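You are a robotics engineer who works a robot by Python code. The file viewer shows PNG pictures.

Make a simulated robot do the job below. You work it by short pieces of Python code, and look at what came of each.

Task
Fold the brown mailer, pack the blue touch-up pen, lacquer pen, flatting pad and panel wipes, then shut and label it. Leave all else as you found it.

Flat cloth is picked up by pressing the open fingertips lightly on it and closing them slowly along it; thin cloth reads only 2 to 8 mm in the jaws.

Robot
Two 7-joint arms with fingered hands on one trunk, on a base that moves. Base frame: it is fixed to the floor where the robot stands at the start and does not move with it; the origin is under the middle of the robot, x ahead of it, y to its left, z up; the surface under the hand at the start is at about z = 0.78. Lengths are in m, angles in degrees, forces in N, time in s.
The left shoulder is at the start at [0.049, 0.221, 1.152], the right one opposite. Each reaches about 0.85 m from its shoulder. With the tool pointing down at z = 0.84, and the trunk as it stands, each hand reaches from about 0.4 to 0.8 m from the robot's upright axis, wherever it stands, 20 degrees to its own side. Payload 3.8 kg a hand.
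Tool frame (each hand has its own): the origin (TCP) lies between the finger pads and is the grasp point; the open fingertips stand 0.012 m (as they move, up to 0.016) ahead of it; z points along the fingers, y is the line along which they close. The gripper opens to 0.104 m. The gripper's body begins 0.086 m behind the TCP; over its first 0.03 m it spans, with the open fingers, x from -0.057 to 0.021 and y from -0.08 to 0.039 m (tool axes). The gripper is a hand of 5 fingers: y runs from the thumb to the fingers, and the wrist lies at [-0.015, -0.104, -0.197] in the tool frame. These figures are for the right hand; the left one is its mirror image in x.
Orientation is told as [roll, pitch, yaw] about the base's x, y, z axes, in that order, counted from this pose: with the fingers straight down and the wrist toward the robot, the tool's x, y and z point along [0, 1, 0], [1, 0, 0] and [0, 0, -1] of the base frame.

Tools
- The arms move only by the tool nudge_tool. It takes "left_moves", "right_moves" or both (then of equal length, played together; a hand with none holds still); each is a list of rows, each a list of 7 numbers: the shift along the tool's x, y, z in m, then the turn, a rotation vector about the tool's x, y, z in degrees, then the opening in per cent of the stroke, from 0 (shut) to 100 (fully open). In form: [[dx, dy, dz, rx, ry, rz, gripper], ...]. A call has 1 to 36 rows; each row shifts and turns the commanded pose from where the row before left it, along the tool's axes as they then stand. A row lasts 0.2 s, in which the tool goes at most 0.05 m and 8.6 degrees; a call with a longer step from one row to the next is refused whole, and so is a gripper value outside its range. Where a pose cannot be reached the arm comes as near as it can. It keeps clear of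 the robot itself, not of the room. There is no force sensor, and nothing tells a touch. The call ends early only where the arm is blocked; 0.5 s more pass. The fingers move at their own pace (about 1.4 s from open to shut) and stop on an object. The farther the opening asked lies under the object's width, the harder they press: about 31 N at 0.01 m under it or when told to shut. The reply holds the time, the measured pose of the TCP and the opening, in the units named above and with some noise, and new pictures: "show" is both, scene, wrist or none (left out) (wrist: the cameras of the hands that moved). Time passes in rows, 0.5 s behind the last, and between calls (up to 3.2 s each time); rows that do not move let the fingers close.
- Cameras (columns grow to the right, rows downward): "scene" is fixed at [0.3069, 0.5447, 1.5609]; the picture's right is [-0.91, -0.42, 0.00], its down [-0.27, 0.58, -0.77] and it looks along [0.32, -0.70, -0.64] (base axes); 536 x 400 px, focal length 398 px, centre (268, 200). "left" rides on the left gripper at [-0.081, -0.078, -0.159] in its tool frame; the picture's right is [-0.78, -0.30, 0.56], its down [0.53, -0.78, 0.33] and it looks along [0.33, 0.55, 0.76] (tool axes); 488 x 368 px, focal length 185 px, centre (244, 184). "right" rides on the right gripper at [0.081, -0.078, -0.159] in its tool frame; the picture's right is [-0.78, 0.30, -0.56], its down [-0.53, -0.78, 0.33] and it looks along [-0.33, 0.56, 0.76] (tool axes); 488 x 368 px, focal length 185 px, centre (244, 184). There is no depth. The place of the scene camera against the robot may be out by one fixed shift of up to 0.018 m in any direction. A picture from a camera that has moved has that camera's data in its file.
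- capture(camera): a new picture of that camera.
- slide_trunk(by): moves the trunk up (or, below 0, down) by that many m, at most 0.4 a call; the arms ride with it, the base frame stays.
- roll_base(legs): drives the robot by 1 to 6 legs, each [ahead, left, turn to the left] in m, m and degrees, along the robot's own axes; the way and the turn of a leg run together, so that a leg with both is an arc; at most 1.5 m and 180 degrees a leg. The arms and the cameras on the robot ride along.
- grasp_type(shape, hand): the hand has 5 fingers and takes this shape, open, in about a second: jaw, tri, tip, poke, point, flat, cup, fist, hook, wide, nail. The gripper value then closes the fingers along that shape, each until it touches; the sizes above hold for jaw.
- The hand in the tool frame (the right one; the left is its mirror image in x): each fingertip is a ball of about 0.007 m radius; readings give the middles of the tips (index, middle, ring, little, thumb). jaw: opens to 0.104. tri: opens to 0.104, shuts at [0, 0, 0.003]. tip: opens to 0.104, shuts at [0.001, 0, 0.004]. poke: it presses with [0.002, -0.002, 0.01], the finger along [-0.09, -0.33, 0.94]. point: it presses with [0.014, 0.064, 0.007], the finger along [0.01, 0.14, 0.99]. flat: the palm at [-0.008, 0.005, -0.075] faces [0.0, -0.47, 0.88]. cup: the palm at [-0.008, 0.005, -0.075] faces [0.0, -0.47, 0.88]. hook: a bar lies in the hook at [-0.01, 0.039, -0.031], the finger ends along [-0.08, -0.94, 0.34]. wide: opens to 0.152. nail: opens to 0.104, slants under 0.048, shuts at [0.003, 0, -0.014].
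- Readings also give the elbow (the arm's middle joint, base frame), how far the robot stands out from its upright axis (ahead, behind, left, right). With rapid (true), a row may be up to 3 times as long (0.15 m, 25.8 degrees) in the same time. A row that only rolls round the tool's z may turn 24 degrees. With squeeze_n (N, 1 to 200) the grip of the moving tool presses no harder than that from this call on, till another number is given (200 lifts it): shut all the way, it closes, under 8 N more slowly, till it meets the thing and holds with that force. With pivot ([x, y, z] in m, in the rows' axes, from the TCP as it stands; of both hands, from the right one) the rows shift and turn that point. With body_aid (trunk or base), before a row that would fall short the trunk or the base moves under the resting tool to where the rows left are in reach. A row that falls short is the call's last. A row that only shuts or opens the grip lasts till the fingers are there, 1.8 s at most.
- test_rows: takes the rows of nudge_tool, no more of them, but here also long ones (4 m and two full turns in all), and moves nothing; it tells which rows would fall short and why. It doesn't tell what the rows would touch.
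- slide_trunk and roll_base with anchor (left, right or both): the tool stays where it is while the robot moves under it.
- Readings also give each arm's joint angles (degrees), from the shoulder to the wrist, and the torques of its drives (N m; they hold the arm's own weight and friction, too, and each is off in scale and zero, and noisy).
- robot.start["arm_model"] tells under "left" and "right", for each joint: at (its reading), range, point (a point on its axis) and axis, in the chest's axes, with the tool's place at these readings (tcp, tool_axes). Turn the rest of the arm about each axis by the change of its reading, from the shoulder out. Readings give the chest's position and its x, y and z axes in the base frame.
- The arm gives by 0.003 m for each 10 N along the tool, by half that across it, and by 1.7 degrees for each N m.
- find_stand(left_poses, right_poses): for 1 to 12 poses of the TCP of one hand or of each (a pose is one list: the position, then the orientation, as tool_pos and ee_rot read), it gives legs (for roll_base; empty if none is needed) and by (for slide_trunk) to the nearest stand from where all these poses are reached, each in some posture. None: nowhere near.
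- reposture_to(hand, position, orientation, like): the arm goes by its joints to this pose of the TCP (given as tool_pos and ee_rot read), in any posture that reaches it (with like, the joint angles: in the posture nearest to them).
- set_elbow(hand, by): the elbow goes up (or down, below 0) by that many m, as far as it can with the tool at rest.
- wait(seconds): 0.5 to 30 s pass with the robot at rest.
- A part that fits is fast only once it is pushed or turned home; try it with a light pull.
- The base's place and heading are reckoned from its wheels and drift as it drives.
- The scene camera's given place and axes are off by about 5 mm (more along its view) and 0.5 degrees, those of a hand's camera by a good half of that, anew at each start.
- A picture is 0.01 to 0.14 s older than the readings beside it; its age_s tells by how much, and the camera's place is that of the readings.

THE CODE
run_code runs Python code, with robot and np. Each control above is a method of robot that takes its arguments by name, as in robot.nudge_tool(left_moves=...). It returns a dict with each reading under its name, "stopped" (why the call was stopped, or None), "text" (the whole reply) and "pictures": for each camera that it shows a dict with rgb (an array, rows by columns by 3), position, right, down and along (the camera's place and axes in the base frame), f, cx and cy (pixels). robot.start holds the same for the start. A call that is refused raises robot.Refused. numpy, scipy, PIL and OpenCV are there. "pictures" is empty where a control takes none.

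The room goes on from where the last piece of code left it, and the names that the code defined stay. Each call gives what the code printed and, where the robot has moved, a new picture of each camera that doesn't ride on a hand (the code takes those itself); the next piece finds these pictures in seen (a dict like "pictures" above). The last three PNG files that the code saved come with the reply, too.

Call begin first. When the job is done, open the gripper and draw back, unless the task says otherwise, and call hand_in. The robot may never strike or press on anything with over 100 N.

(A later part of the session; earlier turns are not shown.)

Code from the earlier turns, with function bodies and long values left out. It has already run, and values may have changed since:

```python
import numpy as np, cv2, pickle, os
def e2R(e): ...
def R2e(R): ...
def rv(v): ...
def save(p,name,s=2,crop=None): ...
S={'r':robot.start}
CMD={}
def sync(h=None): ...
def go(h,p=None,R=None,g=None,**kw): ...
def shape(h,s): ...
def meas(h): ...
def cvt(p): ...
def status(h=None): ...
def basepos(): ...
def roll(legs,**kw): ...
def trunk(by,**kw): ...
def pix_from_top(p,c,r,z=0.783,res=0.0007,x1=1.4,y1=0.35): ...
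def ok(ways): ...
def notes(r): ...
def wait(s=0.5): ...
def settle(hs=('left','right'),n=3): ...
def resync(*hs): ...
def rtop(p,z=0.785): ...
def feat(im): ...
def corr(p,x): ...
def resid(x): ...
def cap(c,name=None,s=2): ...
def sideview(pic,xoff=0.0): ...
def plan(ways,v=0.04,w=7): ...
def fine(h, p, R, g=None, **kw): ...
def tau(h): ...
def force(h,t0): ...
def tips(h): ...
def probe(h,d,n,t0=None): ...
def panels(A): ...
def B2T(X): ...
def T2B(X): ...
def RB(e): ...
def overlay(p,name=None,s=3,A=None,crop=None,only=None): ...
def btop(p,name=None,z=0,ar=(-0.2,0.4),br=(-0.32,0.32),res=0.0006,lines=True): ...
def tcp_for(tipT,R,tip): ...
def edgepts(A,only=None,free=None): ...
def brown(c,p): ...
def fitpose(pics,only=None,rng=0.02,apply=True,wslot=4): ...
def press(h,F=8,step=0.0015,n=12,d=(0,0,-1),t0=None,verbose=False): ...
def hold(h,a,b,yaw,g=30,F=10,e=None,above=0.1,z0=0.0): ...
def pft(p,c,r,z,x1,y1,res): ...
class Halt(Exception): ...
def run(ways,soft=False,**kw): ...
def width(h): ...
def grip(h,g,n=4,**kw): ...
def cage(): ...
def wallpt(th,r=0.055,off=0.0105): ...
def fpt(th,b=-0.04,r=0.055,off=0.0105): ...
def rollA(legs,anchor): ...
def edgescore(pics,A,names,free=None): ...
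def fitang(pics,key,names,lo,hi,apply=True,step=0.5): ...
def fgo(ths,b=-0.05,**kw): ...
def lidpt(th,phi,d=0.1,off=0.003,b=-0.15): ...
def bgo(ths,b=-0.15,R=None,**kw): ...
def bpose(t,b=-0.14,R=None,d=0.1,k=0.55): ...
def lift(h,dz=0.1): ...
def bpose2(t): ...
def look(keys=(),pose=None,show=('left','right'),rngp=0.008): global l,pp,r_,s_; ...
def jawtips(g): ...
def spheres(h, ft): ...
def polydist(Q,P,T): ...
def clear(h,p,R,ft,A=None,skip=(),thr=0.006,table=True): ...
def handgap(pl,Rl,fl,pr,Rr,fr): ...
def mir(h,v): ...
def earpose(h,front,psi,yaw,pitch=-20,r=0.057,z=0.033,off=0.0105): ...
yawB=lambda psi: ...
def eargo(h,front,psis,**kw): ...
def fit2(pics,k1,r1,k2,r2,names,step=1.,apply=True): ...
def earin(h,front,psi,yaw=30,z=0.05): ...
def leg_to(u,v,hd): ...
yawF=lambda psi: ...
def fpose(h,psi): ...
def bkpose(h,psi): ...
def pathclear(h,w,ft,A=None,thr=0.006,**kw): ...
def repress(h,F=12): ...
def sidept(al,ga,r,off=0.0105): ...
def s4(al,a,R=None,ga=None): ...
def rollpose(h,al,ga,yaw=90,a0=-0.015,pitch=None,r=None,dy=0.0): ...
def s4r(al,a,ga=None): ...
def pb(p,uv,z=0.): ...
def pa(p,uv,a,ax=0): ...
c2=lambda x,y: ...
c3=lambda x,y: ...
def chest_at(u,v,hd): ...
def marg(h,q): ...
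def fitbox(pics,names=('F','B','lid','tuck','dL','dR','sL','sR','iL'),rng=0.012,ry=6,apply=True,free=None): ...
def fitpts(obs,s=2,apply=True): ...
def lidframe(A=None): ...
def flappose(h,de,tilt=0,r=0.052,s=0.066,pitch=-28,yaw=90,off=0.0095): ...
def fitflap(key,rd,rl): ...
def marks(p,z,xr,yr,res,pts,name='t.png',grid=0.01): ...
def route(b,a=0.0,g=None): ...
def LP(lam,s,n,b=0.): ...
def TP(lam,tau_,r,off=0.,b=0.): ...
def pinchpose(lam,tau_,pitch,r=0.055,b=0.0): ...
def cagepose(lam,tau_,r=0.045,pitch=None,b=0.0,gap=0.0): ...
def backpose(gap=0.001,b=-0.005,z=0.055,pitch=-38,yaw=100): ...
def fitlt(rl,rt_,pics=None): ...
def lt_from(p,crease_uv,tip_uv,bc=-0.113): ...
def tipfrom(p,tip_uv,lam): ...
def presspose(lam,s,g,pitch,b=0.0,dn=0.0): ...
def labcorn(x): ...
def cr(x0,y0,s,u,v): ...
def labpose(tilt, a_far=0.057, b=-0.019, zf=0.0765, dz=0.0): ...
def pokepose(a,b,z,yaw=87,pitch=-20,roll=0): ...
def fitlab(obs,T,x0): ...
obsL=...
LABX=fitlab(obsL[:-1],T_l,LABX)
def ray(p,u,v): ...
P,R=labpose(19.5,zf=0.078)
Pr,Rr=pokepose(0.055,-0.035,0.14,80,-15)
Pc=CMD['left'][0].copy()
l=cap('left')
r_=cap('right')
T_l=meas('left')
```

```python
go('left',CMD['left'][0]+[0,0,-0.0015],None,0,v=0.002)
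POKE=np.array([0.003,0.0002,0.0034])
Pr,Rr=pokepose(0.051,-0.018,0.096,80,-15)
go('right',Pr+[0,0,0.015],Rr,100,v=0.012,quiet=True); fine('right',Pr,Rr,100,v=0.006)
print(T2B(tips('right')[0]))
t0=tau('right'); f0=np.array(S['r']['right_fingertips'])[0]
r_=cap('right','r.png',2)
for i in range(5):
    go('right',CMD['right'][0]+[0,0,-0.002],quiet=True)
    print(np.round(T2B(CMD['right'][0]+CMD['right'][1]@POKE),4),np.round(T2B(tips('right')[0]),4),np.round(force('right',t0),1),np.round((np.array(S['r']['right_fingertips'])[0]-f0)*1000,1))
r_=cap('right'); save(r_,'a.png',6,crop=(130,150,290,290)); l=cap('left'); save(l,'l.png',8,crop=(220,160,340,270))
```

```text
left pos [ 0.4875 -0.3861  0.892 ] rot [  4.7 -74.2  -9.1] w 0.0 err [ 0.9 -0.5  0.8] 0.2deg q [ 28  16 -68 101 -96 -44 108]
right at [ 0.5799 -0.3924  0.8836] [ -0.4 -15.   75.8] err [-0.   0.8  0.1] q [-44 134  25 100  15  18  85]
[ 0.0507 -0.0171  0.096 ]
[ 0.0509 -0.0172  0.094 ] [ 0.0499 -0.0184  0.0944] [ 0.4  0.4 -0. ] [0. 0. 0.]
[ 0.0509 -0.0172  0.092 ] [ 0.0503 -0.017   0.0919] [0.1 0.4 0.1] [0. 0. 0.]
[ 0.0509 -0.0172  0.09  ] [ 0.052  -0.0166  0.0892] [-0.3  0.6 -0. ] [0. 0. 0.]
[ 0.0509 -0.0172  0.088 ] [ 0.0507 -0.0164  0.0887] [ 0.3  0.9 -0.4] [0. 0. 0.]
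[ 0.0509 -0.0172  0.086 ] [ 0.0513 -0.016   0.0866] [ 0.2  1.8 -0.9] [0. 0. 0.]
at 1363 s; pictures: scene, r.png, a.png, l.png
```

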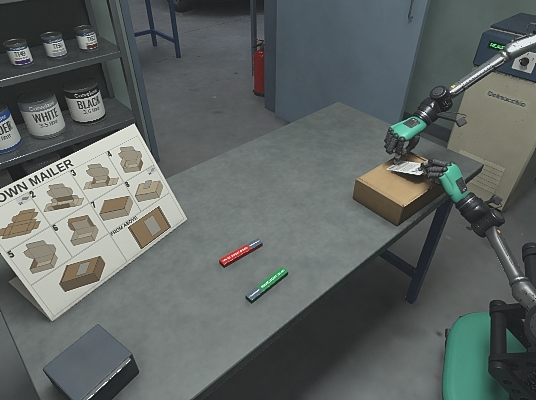

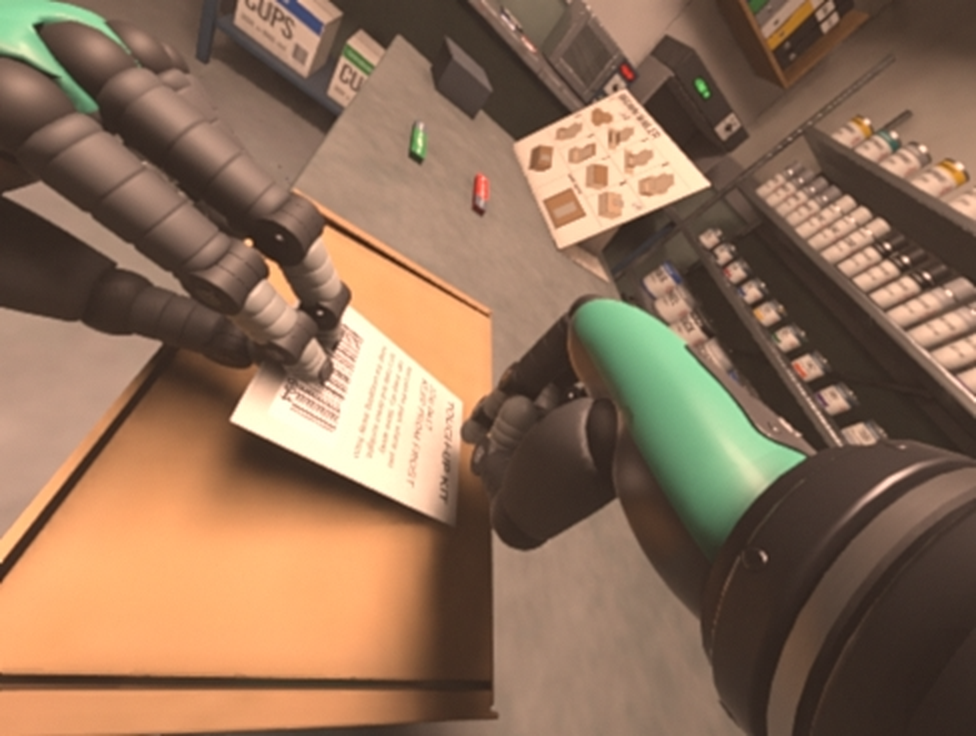

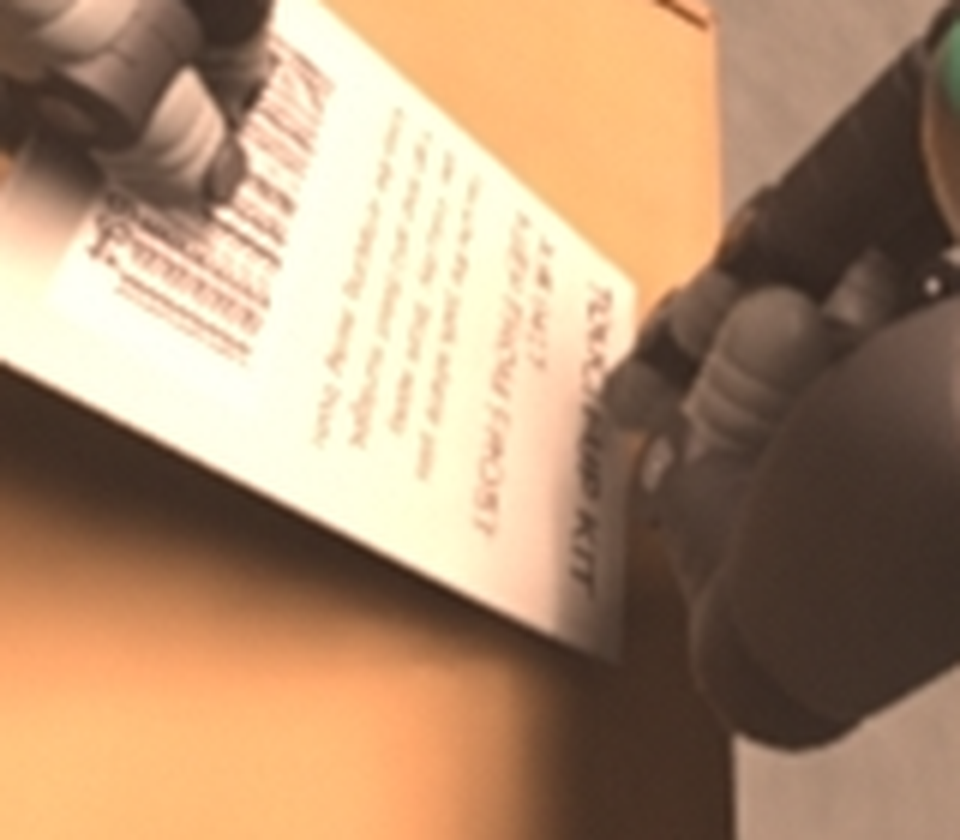

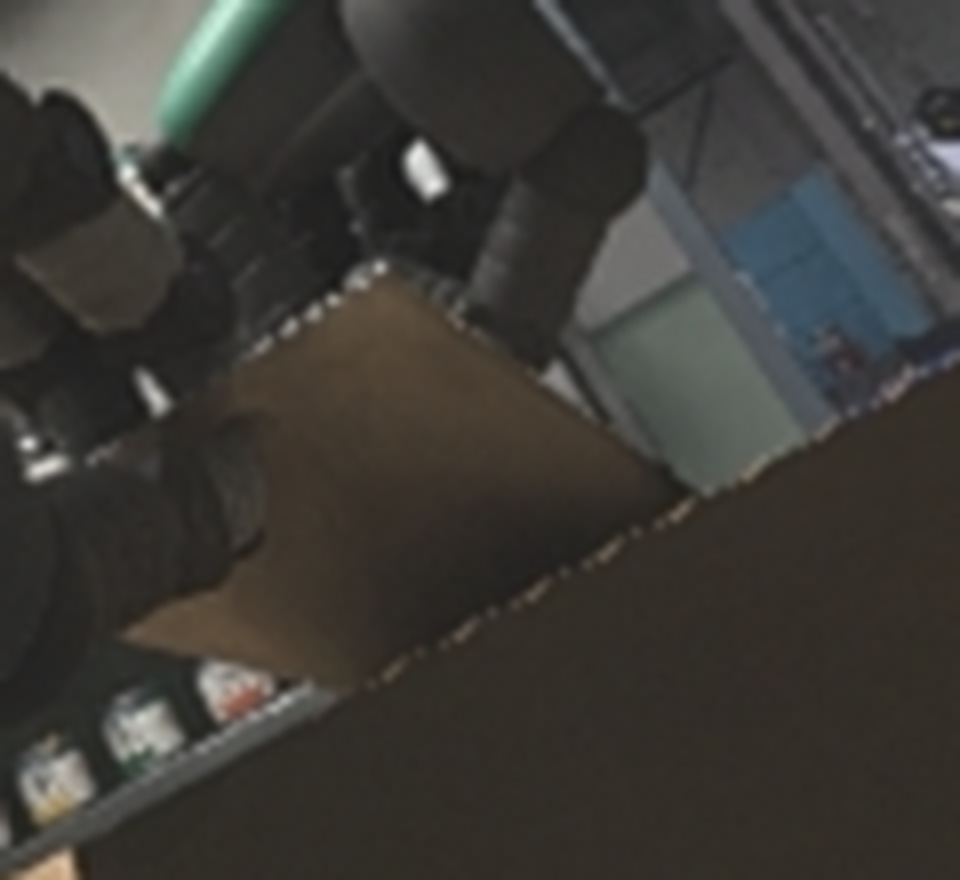

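```python
go('right',CMD['right'][0]+[-0.002,0,0.0005],quiet=True)
for i in range(7):
    go('right',CMD['right'][0]+[0,0,-0.001],quiet=True); f=force('right',t0)
    print(np.round(T2B(CMD['right'][0]+CMD['right'][1]@POKE),4),np.round(T2B(tips('right')[0]),4),np.round(f,1),np.round((np.array(S['r']['right_fingertips'])[0]-f0)*1000,1))
    if -f[2]>3: break
r_=cap('right'); save(r_,'a.png',6,crop=(100,150,290,290))
```

```text
[ 0.0489 -0.0173  0.0855] [ 0.0484 -0.0171  0.0872] [-0.3  0.3 -0.2] [0. 0. 0.]
[ 0.0489 -0.0173  0.0845] [ 0.0493 -0.0164  0.0843] [0. 0. 0.] [0. 0. 0.]
[ 0.0489 -0.0173  0.0835] [ 0.0491 -0.0162  0.0837] [-1.1 -0.8 -0.4] [0. 0. 0.]
[ 0.0489 -0.0173  0.0825] [ 0.0488 -0.0181  0.0828] [-0.9 -0.1 -1.3] [-1.1 -1.2 -0.1]
[ 0.0489 -0.0173  0.0815] [ 0.0502 -0.0152  0.0832] [-0.8  0.6 -4.3] [-1.4  1.9  0.3]
at 1367 s; pictures: scene, a.png
```

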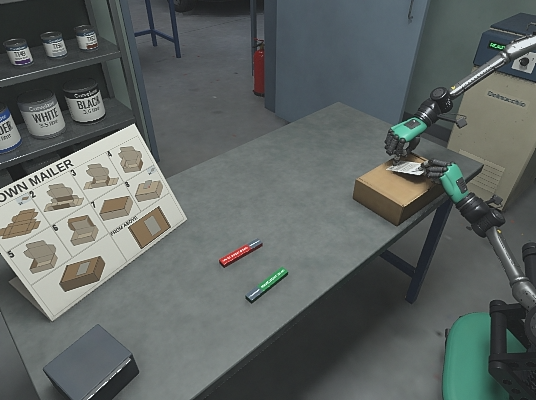

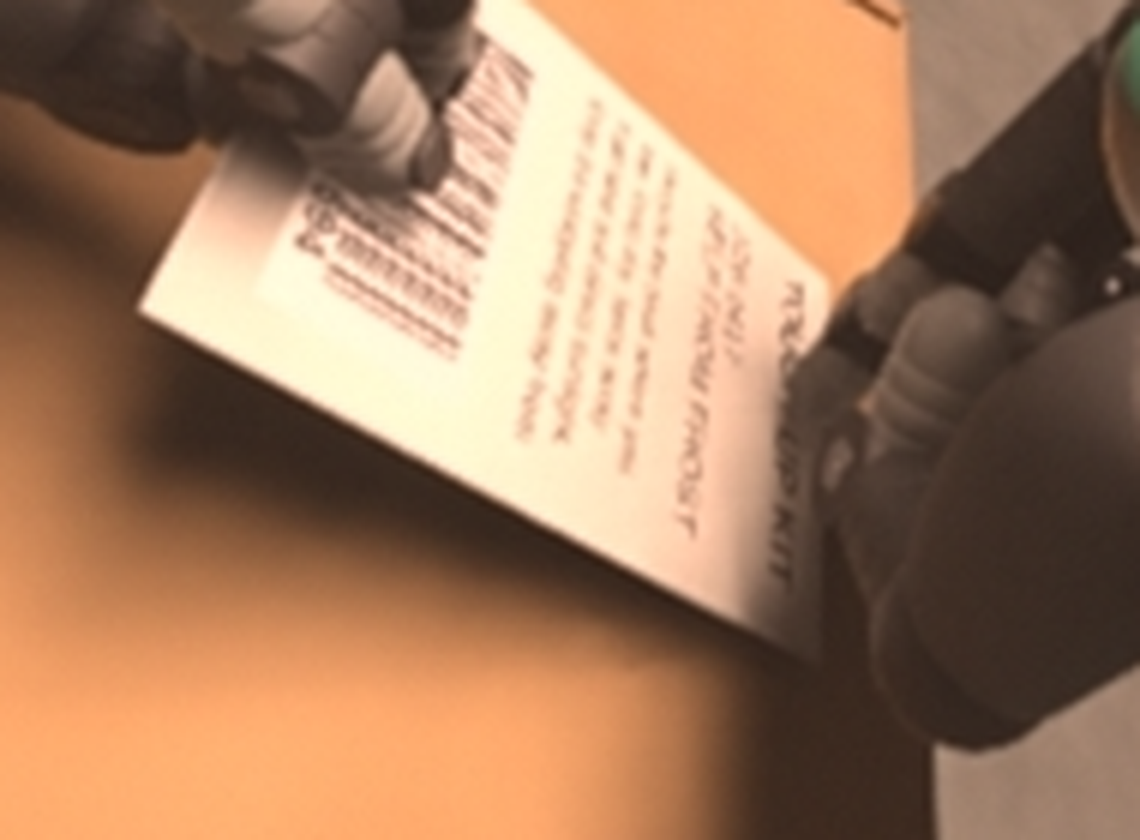

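```python
Pc,Rc=CMD['left']; Pc=Pc.copy()
zl=Rc@rv(list(LABX[3:6]))[:,2]
go('left',Pc+Rc[:,1]*0.002,Rc,10,v=0.002,quiet=True); wait(); 
print(np.round(force('right',t0),1),(tips('left')-meas('left')[0])@meas('left')[1])
r_=cap('right'); save(r_,'a.png',5,crop=(60,120,290,290))
P1=CMD['left'][0]-zl*0.010
go('left',P1,Rc,10,v=0.002,quiet=True); print(np.round(force('right',t0),1))
r_=cap('right'); save(r_,'b.png',5,crop=(60,120,290,290))
```

```text
[-1.   0.3 -2.7] [[-0.0091  0.0124  0.0038]
 [ 0.0092  0.0118  0.0036]
 [ 0.0247 -0.0064 -0.0546]
 [ 0.0368 -0.0081 -0.0621]
 [-0.0002 -0.014   0.0029]]
[-0.   1.5 -2.2]
at 1371 s; pictures: scene, a.png, b.png
```

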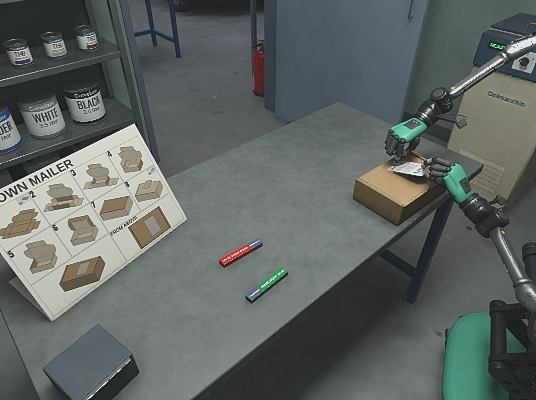

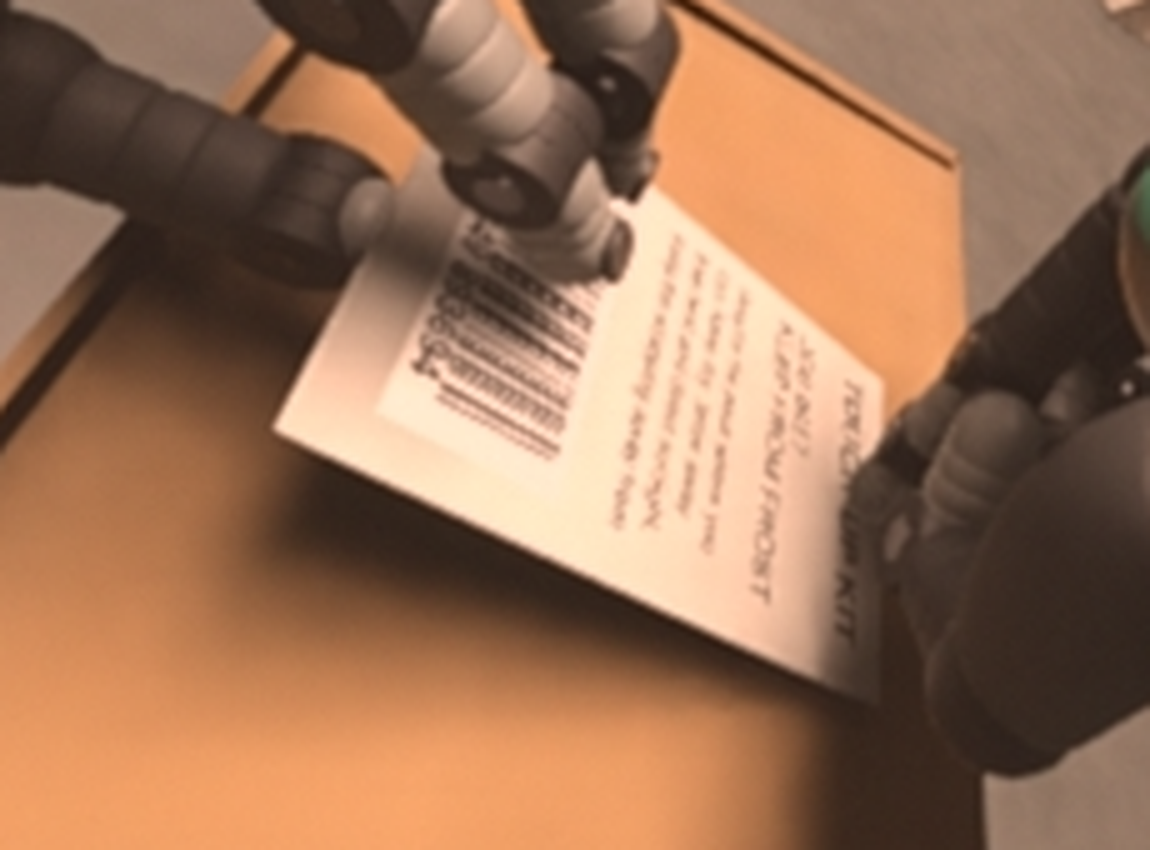

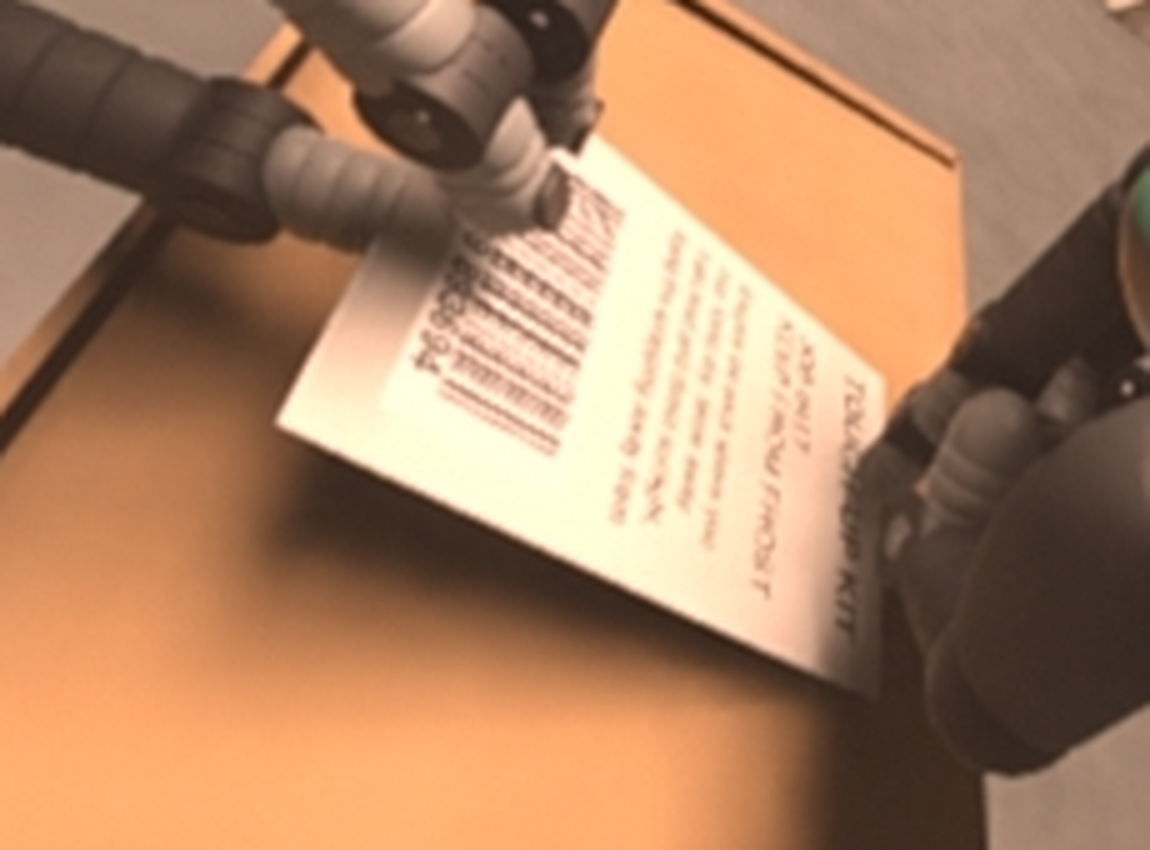

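```python
print(T2B(tips('left')[4]))
ax=B2T([1,0,0])-B2T([0,0,0])
Pl=CMD['left'][0].copy(); Pr_,Rr_=CMD['right']; Pr_=Pr_.copy()
w={'left':[(Pl-ax*0.003+[0,0,-0.005],Rc,10),(Pl-ax*0.012+[0,0,-0.005],Rc,10),(Pl-ax*0.024+[0,0,-0.002],Rc,10)],
   'right':[(Pr_+[0,0,-0.0007],Rr_,100),(Pr_+[0,0,-0.0015],Rr_,100),(Pr_+[0,0,-0.0025],Rr_,100)]}
run(w,v=0.002); wait(); print(np.round(force('right',t0),1),T2B(tips('right')[0]))
r_=cap('right','r.png',2); btop(r_,'t.png',0.072,(-0.13,0.13),(-0.18,0.18),0.0004)
```

```text
[-0.0504 -0.018   0.0982]
left pos [ 0.4534 -0.383   0.8953] rot [  4.6 -74.4  -9.2] w 0.0119 err [-0.3  0.3  0.9] 0.3deg q [ 25  21 -70 107 -95 -46 106]
right pos [ 0.5778 -0.3919  0.8677] rot [ -0.4 -15.   75.8] w 0.0001 err [-0.2  0.5  1.1] 0.0deg q [-47 134  27 100  15  16  82]
[-0.1  0.7 -0.7] [ 0.0491 -0.0176  0.0807]
at 1374 s; pictures: scene, r.png, t.png
```

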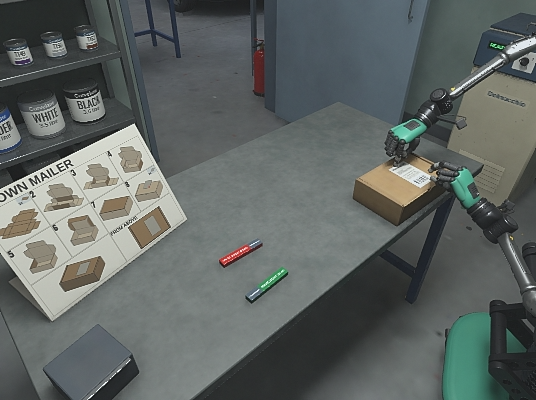

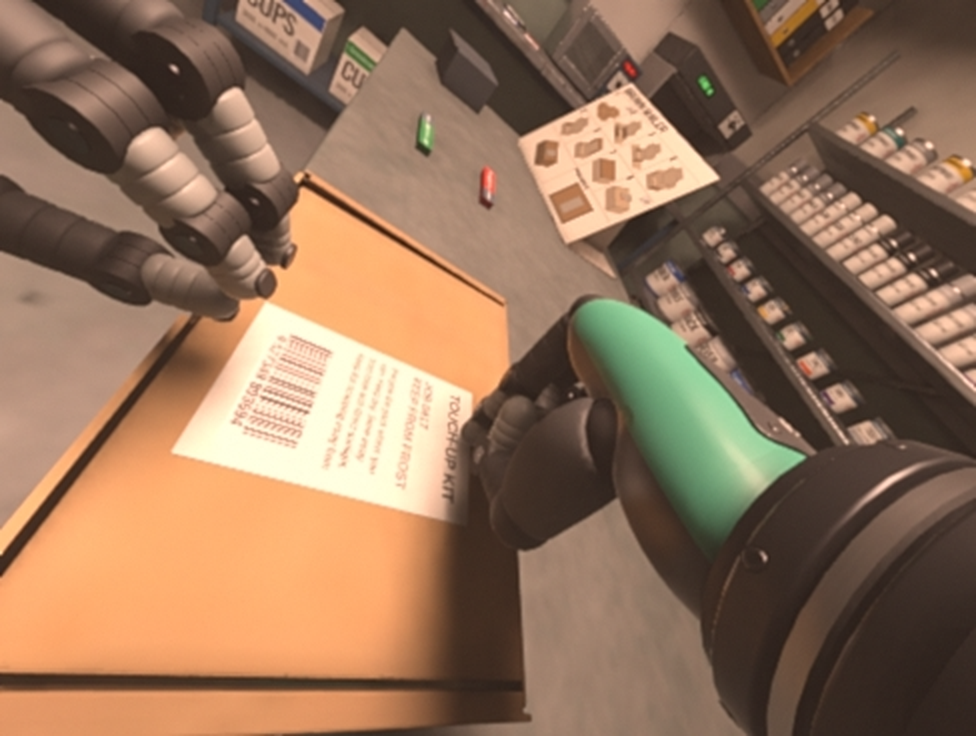

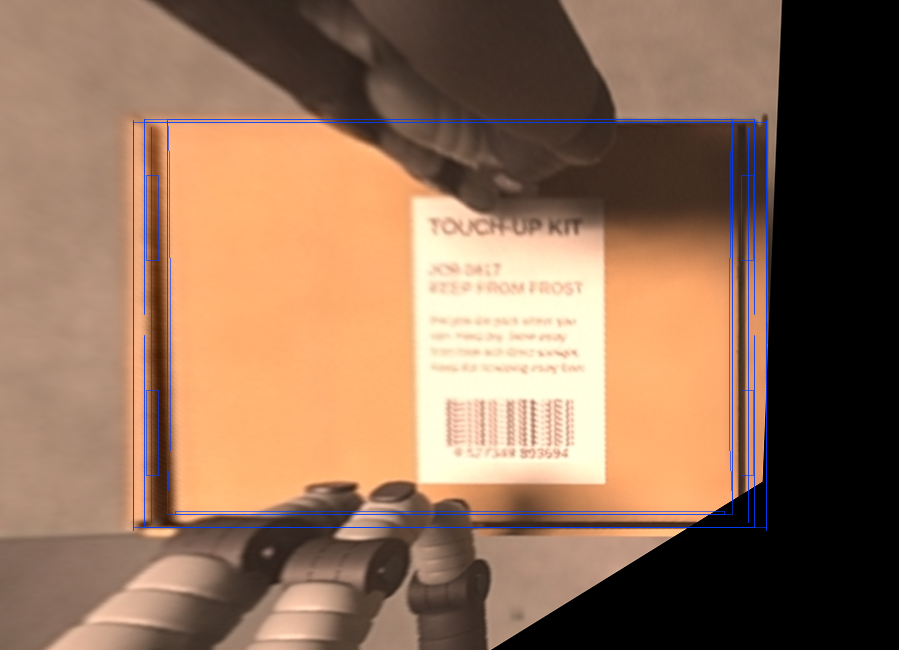

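```python
Pl=CMD['left'][0].copy()
w={'left':[(Pl-ax*0.02+[0,0,0.03],Rc,10),(Pl-ax*0.02+[0,0.12,0.07],Rc,10)]}
print(ok(w)); run(w,v=0.02)
go('right',CMD['right'][0]+[0,0,0.015],v=0.005,quiet=True)
Pr,Rr=pokepose(-0.006,-0.024,0.088,80,-15)
fine('right',Pr,Rr,100,v=0.012)
t0=tau('right'); f0=np.array(S['r']['right_fingertips'])[0]
r_=cap('right'); btop(r_,'a.png',0.072,(-0.13,0.13),(-0.18,0.18),0.0004)
go('right',CMD['right'][0]+[0,0,-0.005],v=0.002,quiet=True)
for i in range(9):
    go('right',CMD['right'][0]+[0,0,-0.001],quiet=True); f=force('right',t0); df=(np.array(S['r']['right_fingertips'])[0]-f0)*1000
    print(np.round(T2B(CMD['right'][0]+CMD['right'][1]@POKE),4),np.round(T2B(tips('right')[0]),4),np.round(f,1),np.round(df,1))
    if -f[2]>1.4: break
```

```text
True
left pos [ 0.4342 -0.2613  0.9645] rot [  4.5 -74.1  -9.1] w 0.0119 err [0.4 0.5 0.1] 0.2deg q [ 24  43 -57 127 -82 -40 107]
right at [ 0.5232 -0.3945  0.8757] [  0.4 -14.9  76. ] err [0.5 0.6 0.2] q [-39 130  22 112  15  10  82]
[-0.0055 -0.0234  0.0822] [-0.0057 -0.0254  0.0815] [ 0.1 -0.8  1.2] [0. 0. 0.]
[-0.0055 -0.0234  0.0812] [-0.0068 -0.0248  0.0825] [ 0.8  2.2 -1.2] [0. 0. 0.]
[-0.0055 -0.0234  0.0802] [-0.0069 -0.0246  0.0791] [ 0.5  0.7 -0.3] [0. 0. 0.]
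[-0.0055 -0.0234  0.0792] [-0.006  -0.026   0.0783] [ 0.1 -1.2  0.3] [0. 0. 0.]
[-0.0055 -0.0234  0.0782] [-0.0055 -0.0261  0.0779] [ 0.4 -0.3  0.4] [0. 0. 0.]
[-0.0055 -0.0234  0.0772] [-0.0055 -0.0261  0.078 ] [0.4 0.1 0.6] [0. 0. 0.]
[-0.0055 -0.0234  0.0762] [-0.0052 -0.0253  0.0784] [ 1.6  1.5 -3.4] [-1.2  1.1 -1.1]
at 1385 s; pictures: scene, a.png
```

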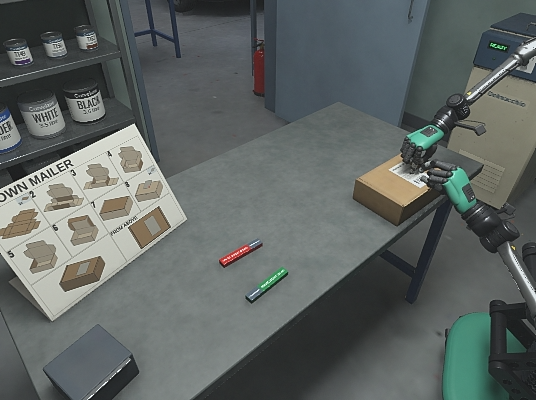

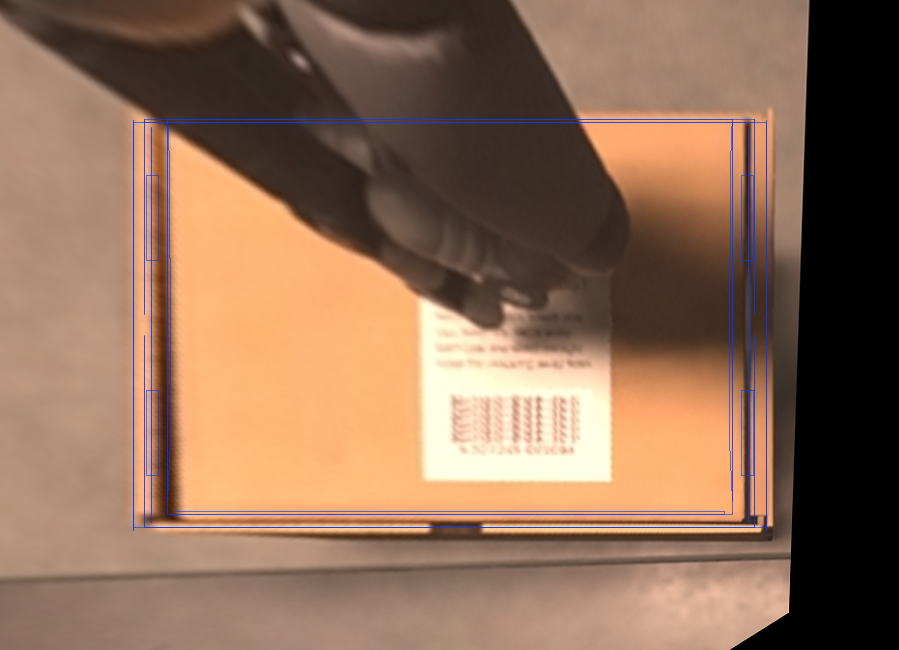

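```python
bx=B2T([0,1,0])-B2T([0,0,0])
go('right',CMD['right'][0]+[0,0,0.0003],quiet=True)
for i in range(3):
    go('right',CMD['right'][0]+ax*0.002+bx*0.0023,v=0.001,quiet=True); f=force('right',t0); df=(np.array(S['r']['right_fingertips'])[0]-f0)*1000
    print(np.round(T2B(CMD['right'][0]+CMD['right'][1]@POKE),4),np.round(T2B(tips('right')[0]),4),np.round(f,1),np.round(df,1))
r_=cap('right'); btop(r_,'t.png',0.072,(-0.13,0.13),(-0.18,0.18),0.0004)
```

```text
[-0.0035 -0.0211  0.0765] [-0.0045 -0.0248  0.0778] [ 2.   3.6 -4.8] [-0.9 -0.7 -1. ]
[-0.0015 -0.0188  0.0765] [-0.0009 -0.0184  0.0787] [ 1.  -0.1 -5.9] [-1.7  4.  -0.9]
[ 0.0005 -0.0165  0.0765] [-0.0001 -0.0179  0.0778] [ 1.4 -0.5 -3.7] [-1.1  0.  -1.3]
at 1390 s; pictures: scene, t.png
```

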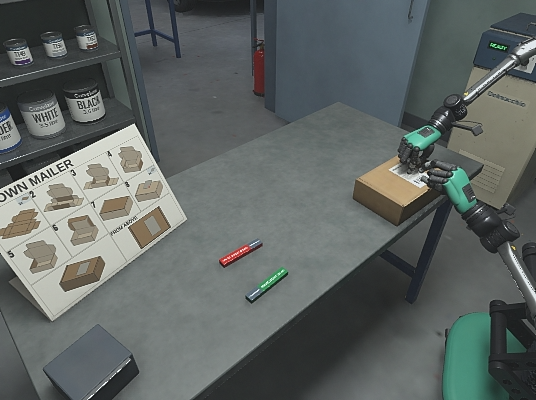

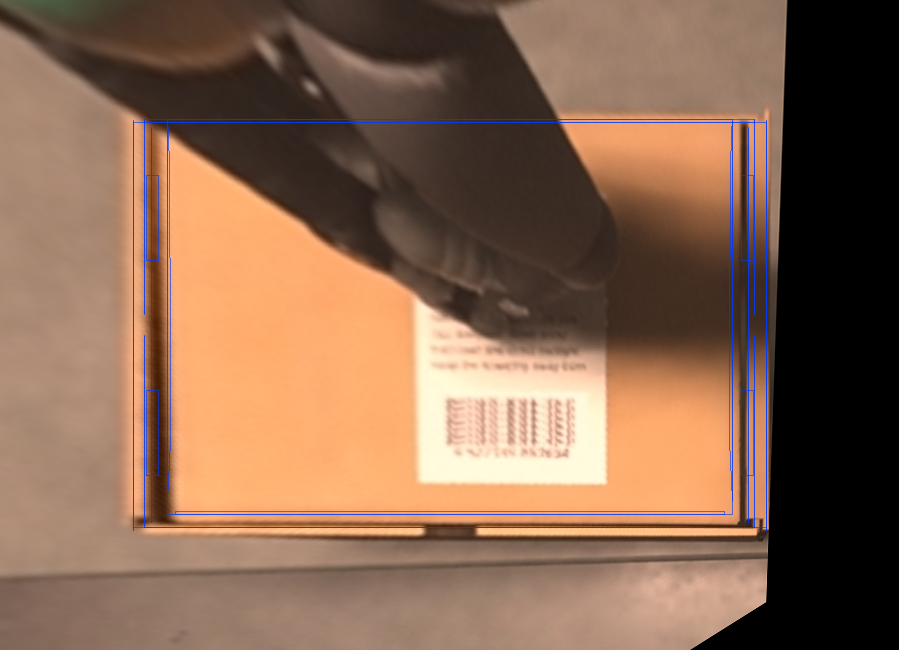

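```python
def presslab(a,b,F=8):
    zs=0.078+(a+0.006)*0.035
    Pr,Rr=pokepose(a,b,zs+0.010,80,-15)
    w={'right':[(CMD['right'][0]*[1,1,0]+[0,0,Pr[2]+0.002],Rr,100),(Pr,Rr,100),(Pr-[0,0,0.006],Rr,100)]}
    run(w,v=0.008,quiet=True); wait(); t=tau('right')
    go('right',CMD['right'][0]+[0,0,-0.004],v=0.002,quiet=True)
    for i in range(7):
        go('right',CMD['right'][0]+[0,0,-0.001],quiet=True); f=force('right',t)
        if -f[2]>F: break
    wait(1.0); f=force('right',t)
    print((a,b),'cmd z',np.round(T2B(CMD['right'][0]+CMD['right'][1]@POKE)[2],4),'tip',np.round(T2B(tips('right')[0]),4),'F',np.round(f,1),i+1)
presslab(-0.006,-0.024)
presslab(0.035,-0.001); presslab(0.035,-0.047)
r_=cap('right','r.png',2)
```

```text
(-0.006, -0.024) cmd z 0.073 tip [-0.0081 -0.0271  0.0767] F [ 2.4  0.6 -9.9] 5
(0.035, -0.001) cmd z 0.0744 tip [ 0.0361 -0.0031  0.0786] F [ 0.2  1.6 -9.2] 5
(0.035, -0.047) cmd z 0.0734 tip [ 0.035  -0.0507  0.0799] F [ -1.4   0.8 -11. ] 6
at 1411 s; pictures: scene, r.png
```

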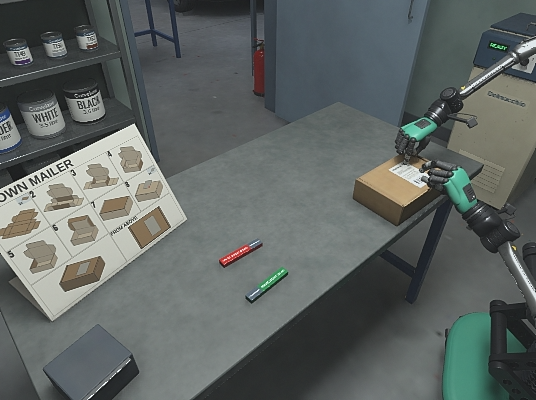

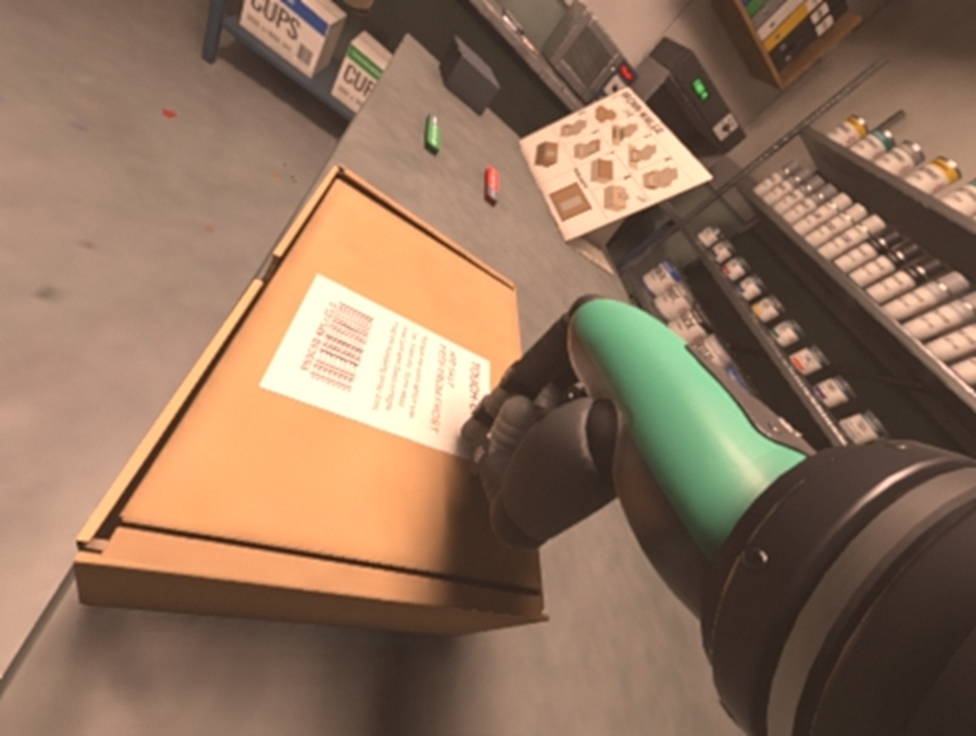

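```python
go('right',CMD['right'][0]+[0,0,0.016],v=0.005,quiet=True)
Pl=CMD['left'][0].copy(); w={'left':[(Pl+[0.0,0.12,0.02],RB([0,-74,10]),10)]}
print(ok(w)); run(w,v=0.03)
print(ok({'right':[(*pokepose(-0.047,-0.047,0.09,80,-15),100),(*pokepose(-0.047,0.0,0.09,80,-15),100)]}))
presslab(-0.006,-0.048); presslab(-0.047,-0.047); presslab(-0.047,-0.001); presslab(-0.006,0.0)
go('right',CMD['right'][0]+[0,0,0.02],v=0.005,quiet=True)
Pr,Rr=pokepose(0.10,-0.04,0.15,80,-10); w={'right':[(CMD['right'][0]+[0,0,0.03],CMD['right'][1],100),(Pr,Rr,100)]}
print(ok(w)); run(w,v=0.025); wait(1)
r_=cap('right','r.png',2); btop(r_,'t.png',0.072,(-0.13,0.13),(-0.18,0.18),0.0004,lines=False)
```

```text
True
left pos [ 0.4336 -0.143   0.9872] rot [  1.  -74.2   4.9] w 0.0119 err [-0.2 -1.2  2.8] 0.3deg q [ 22  56 -46 129 -74 -44 111]
True
(-0.006, -0.048) cmd z 0.075 tip [-0.0051 -0.0505  0.078 ] F [  1.1   1.3 -10.1] 3
(-0.047, -0.047) cmd z 0.0726 tip [-0.0471 -0.0513  0.0758] F [-0.9 -3.  -8.8] 4
(-0.047, -0.001) cmd z 0.0736 tip [-0.0469 -0.0041  0.0764] F [-0.3  1.7 -9.5] 3
(-0.006, 0.0) cmd z 0.076 tip [-0.0054 -0.004   0.0776] F [ 1.2  1.9 -7.8] 2
True
right pos [ 0.6269 -0.4223  0.9365] rot [ -0.2 -10.1  75.8] w 0.0001 err [-0.3 -3.8 -1.1] 0.2deg q [-37 139  20  89   6  31 100]
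at 1442 s; pictures: scene, r.png, t.png
```

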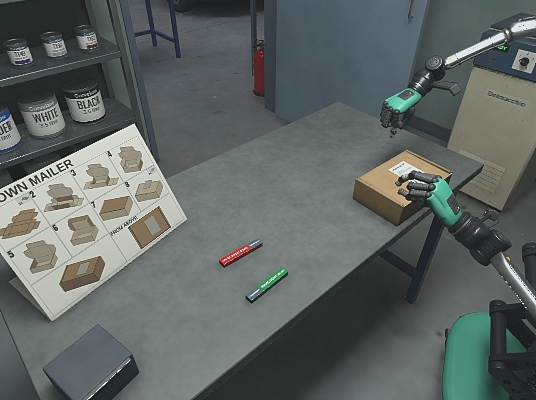

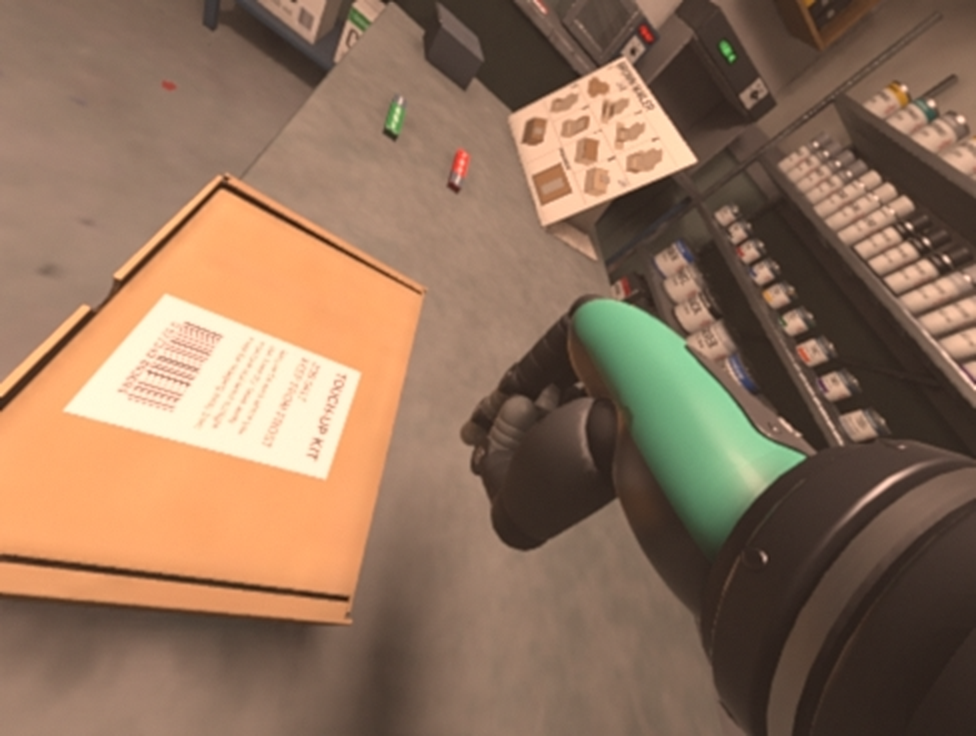

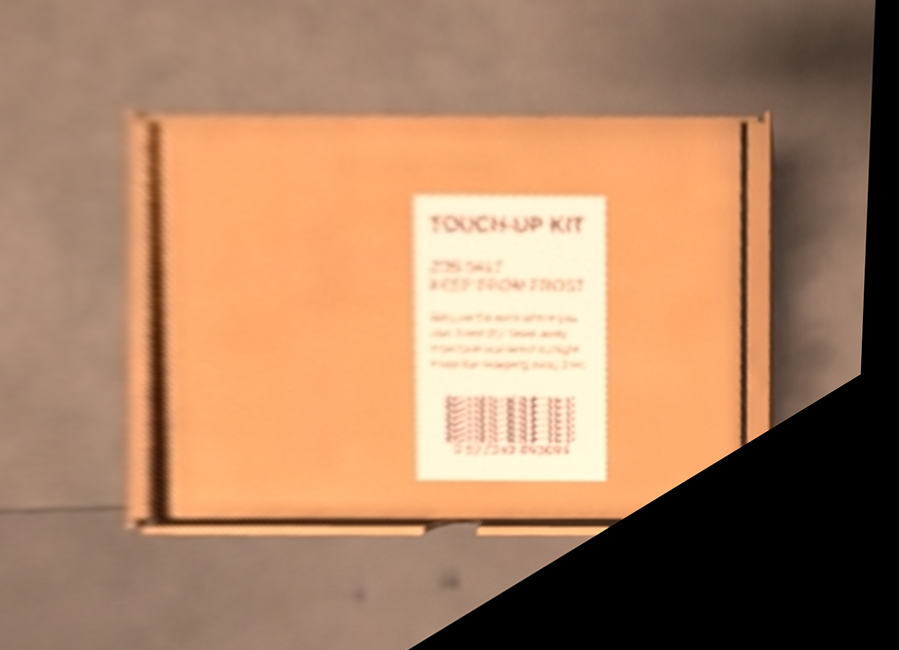

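```python
w={'right':[(CMD['right'][0]+[0,-0.03,0.06],CMD['right'][1],100),(np.array([0.42,-0.68,1.03]),e2R([0,-25,92]),100)]}
print(ok(w)); run(w,v=0.03)
shape('right','jaw'); shape('left','jaw'); wait(1); sync()
w={'left':[(np.array([0.40,-0.03,1.03]),e2R([0,-74,20]),100)]}
print(ok(w)); run(w,v=0.03)
go('right',None,None,100,quiet=True); wait(5); status()
s_=cap('scene','s.png',2)
from PIL import Image
st=robot.start['pictures']['scene']['rgb']
Image.fromarray(np.asarray(st).astype('uint8')).resize((1072,800),Image.LANCZOS).save('a.png')
l=cap('left'); r_=cap('right','r.png',2)
```

```text
True
right pos [ 0.4179 -0.6832  1.0265] rot [ -0.5 -24.9  92.1] w 0.0001 err [-2.1 -3.2 -3.5] 0.5deg q [ 47 131 -58 113   1  74  72]
True
left pos [ 0.4009 -0.0266  1.0263] rot [  0.1 -73.9  19.7] w 0.1041 err [ 0.9  3.4 -3.7] 0.2deg q [ 16  72 -34 134 -62 -56 113]
left pos [ 0.4012 -0.0269  1.0266] rot [  0.2 -74.   19.7] w 0.1041 err [ 1.2  3.1 -3.4] 0.1deg q [ 16  72 -34 134 -62 -56 113]
right pos [ 0.4185 -0.6826  1.0272] rot [ -0.5 -25.   91.9] w 0.0964 err [0.6 0.9 0.5] 0.0deg q [ 46 130 -58 113   1  74  72]
at 1457 s; pictures: scene, s.png, a.png, r.png
```

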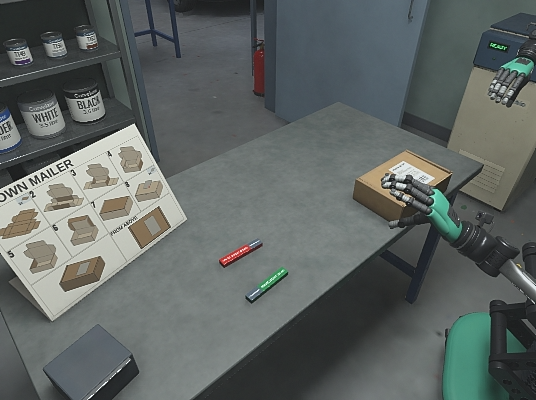

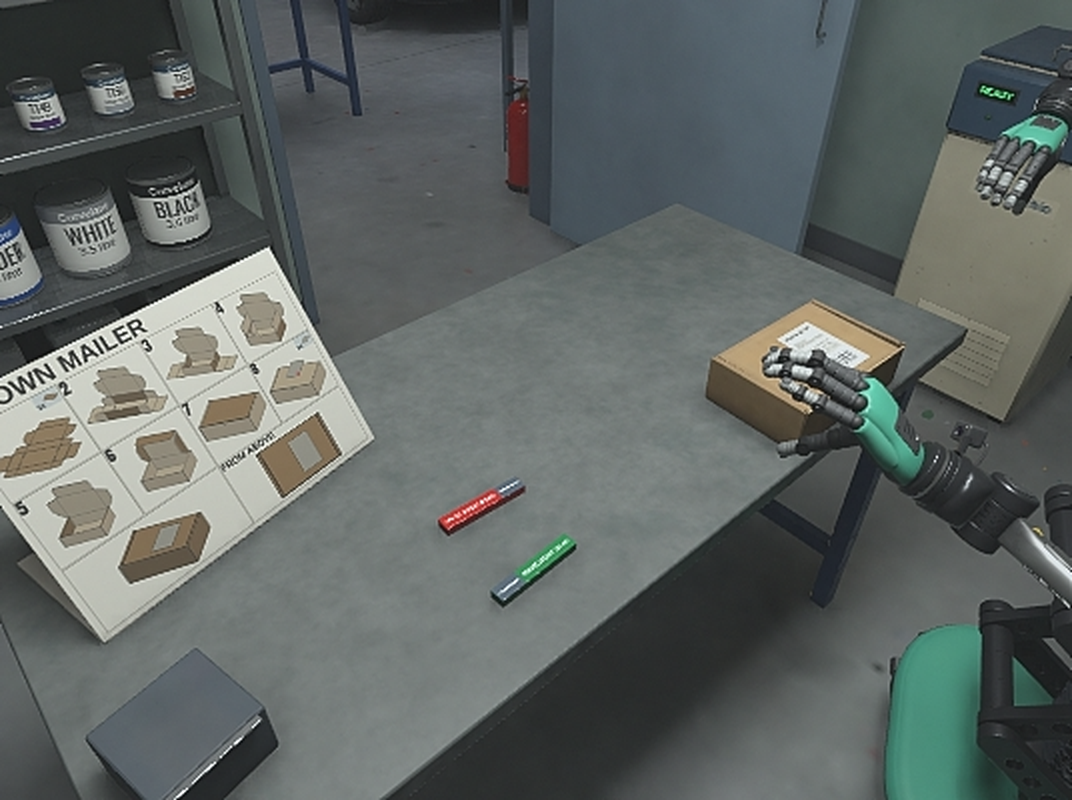

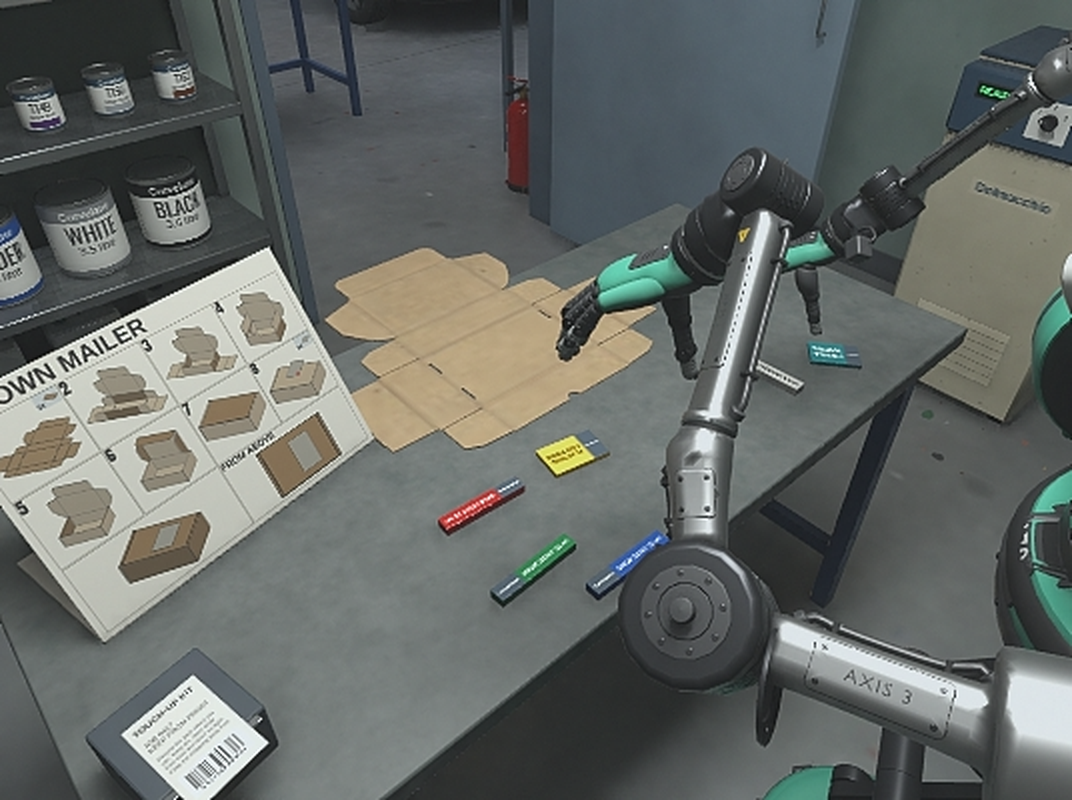

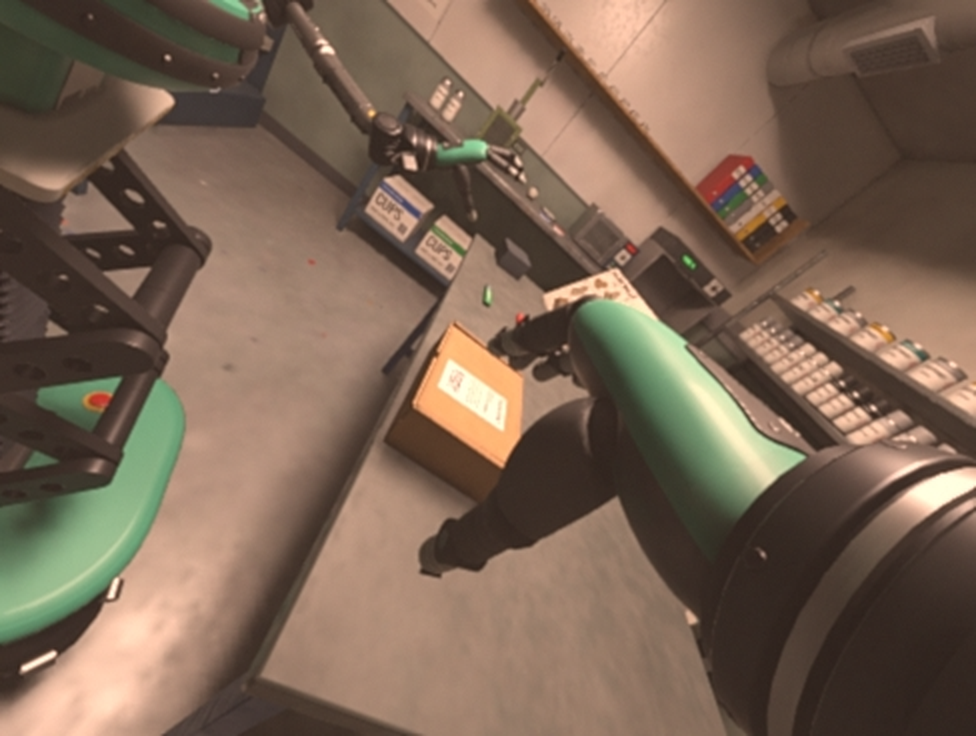

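```python
b=basepos(); roll([leg_to(b[0]-0.12,b[1],b[2])[0]]); wait(5); status()
s_=cap('scene'); save(s_,'s.png',7,crop=(335,130,475,240))
```

```text
base [-0.1316 -0.4401 21.5   ] stopped None
left pos [ 0.2814 -0.0287  1.028 ] rot [  0.3 -74.   19.6] w 0.1041 err [ 2.7 -0.2 -0.3] 0.2deg q [ 16  72 -34 134 -62 -56 113]
right pos [ 0.2959 -0.6833  1.0285] rot [ -0.5 -24.8  91.8] w 0.0964 err [ 2.6 -0.1  0.7] 0.1deg q [ 46 130 -58 113   1  74  72]
at 1466 s; pictures: scene, s.png
```

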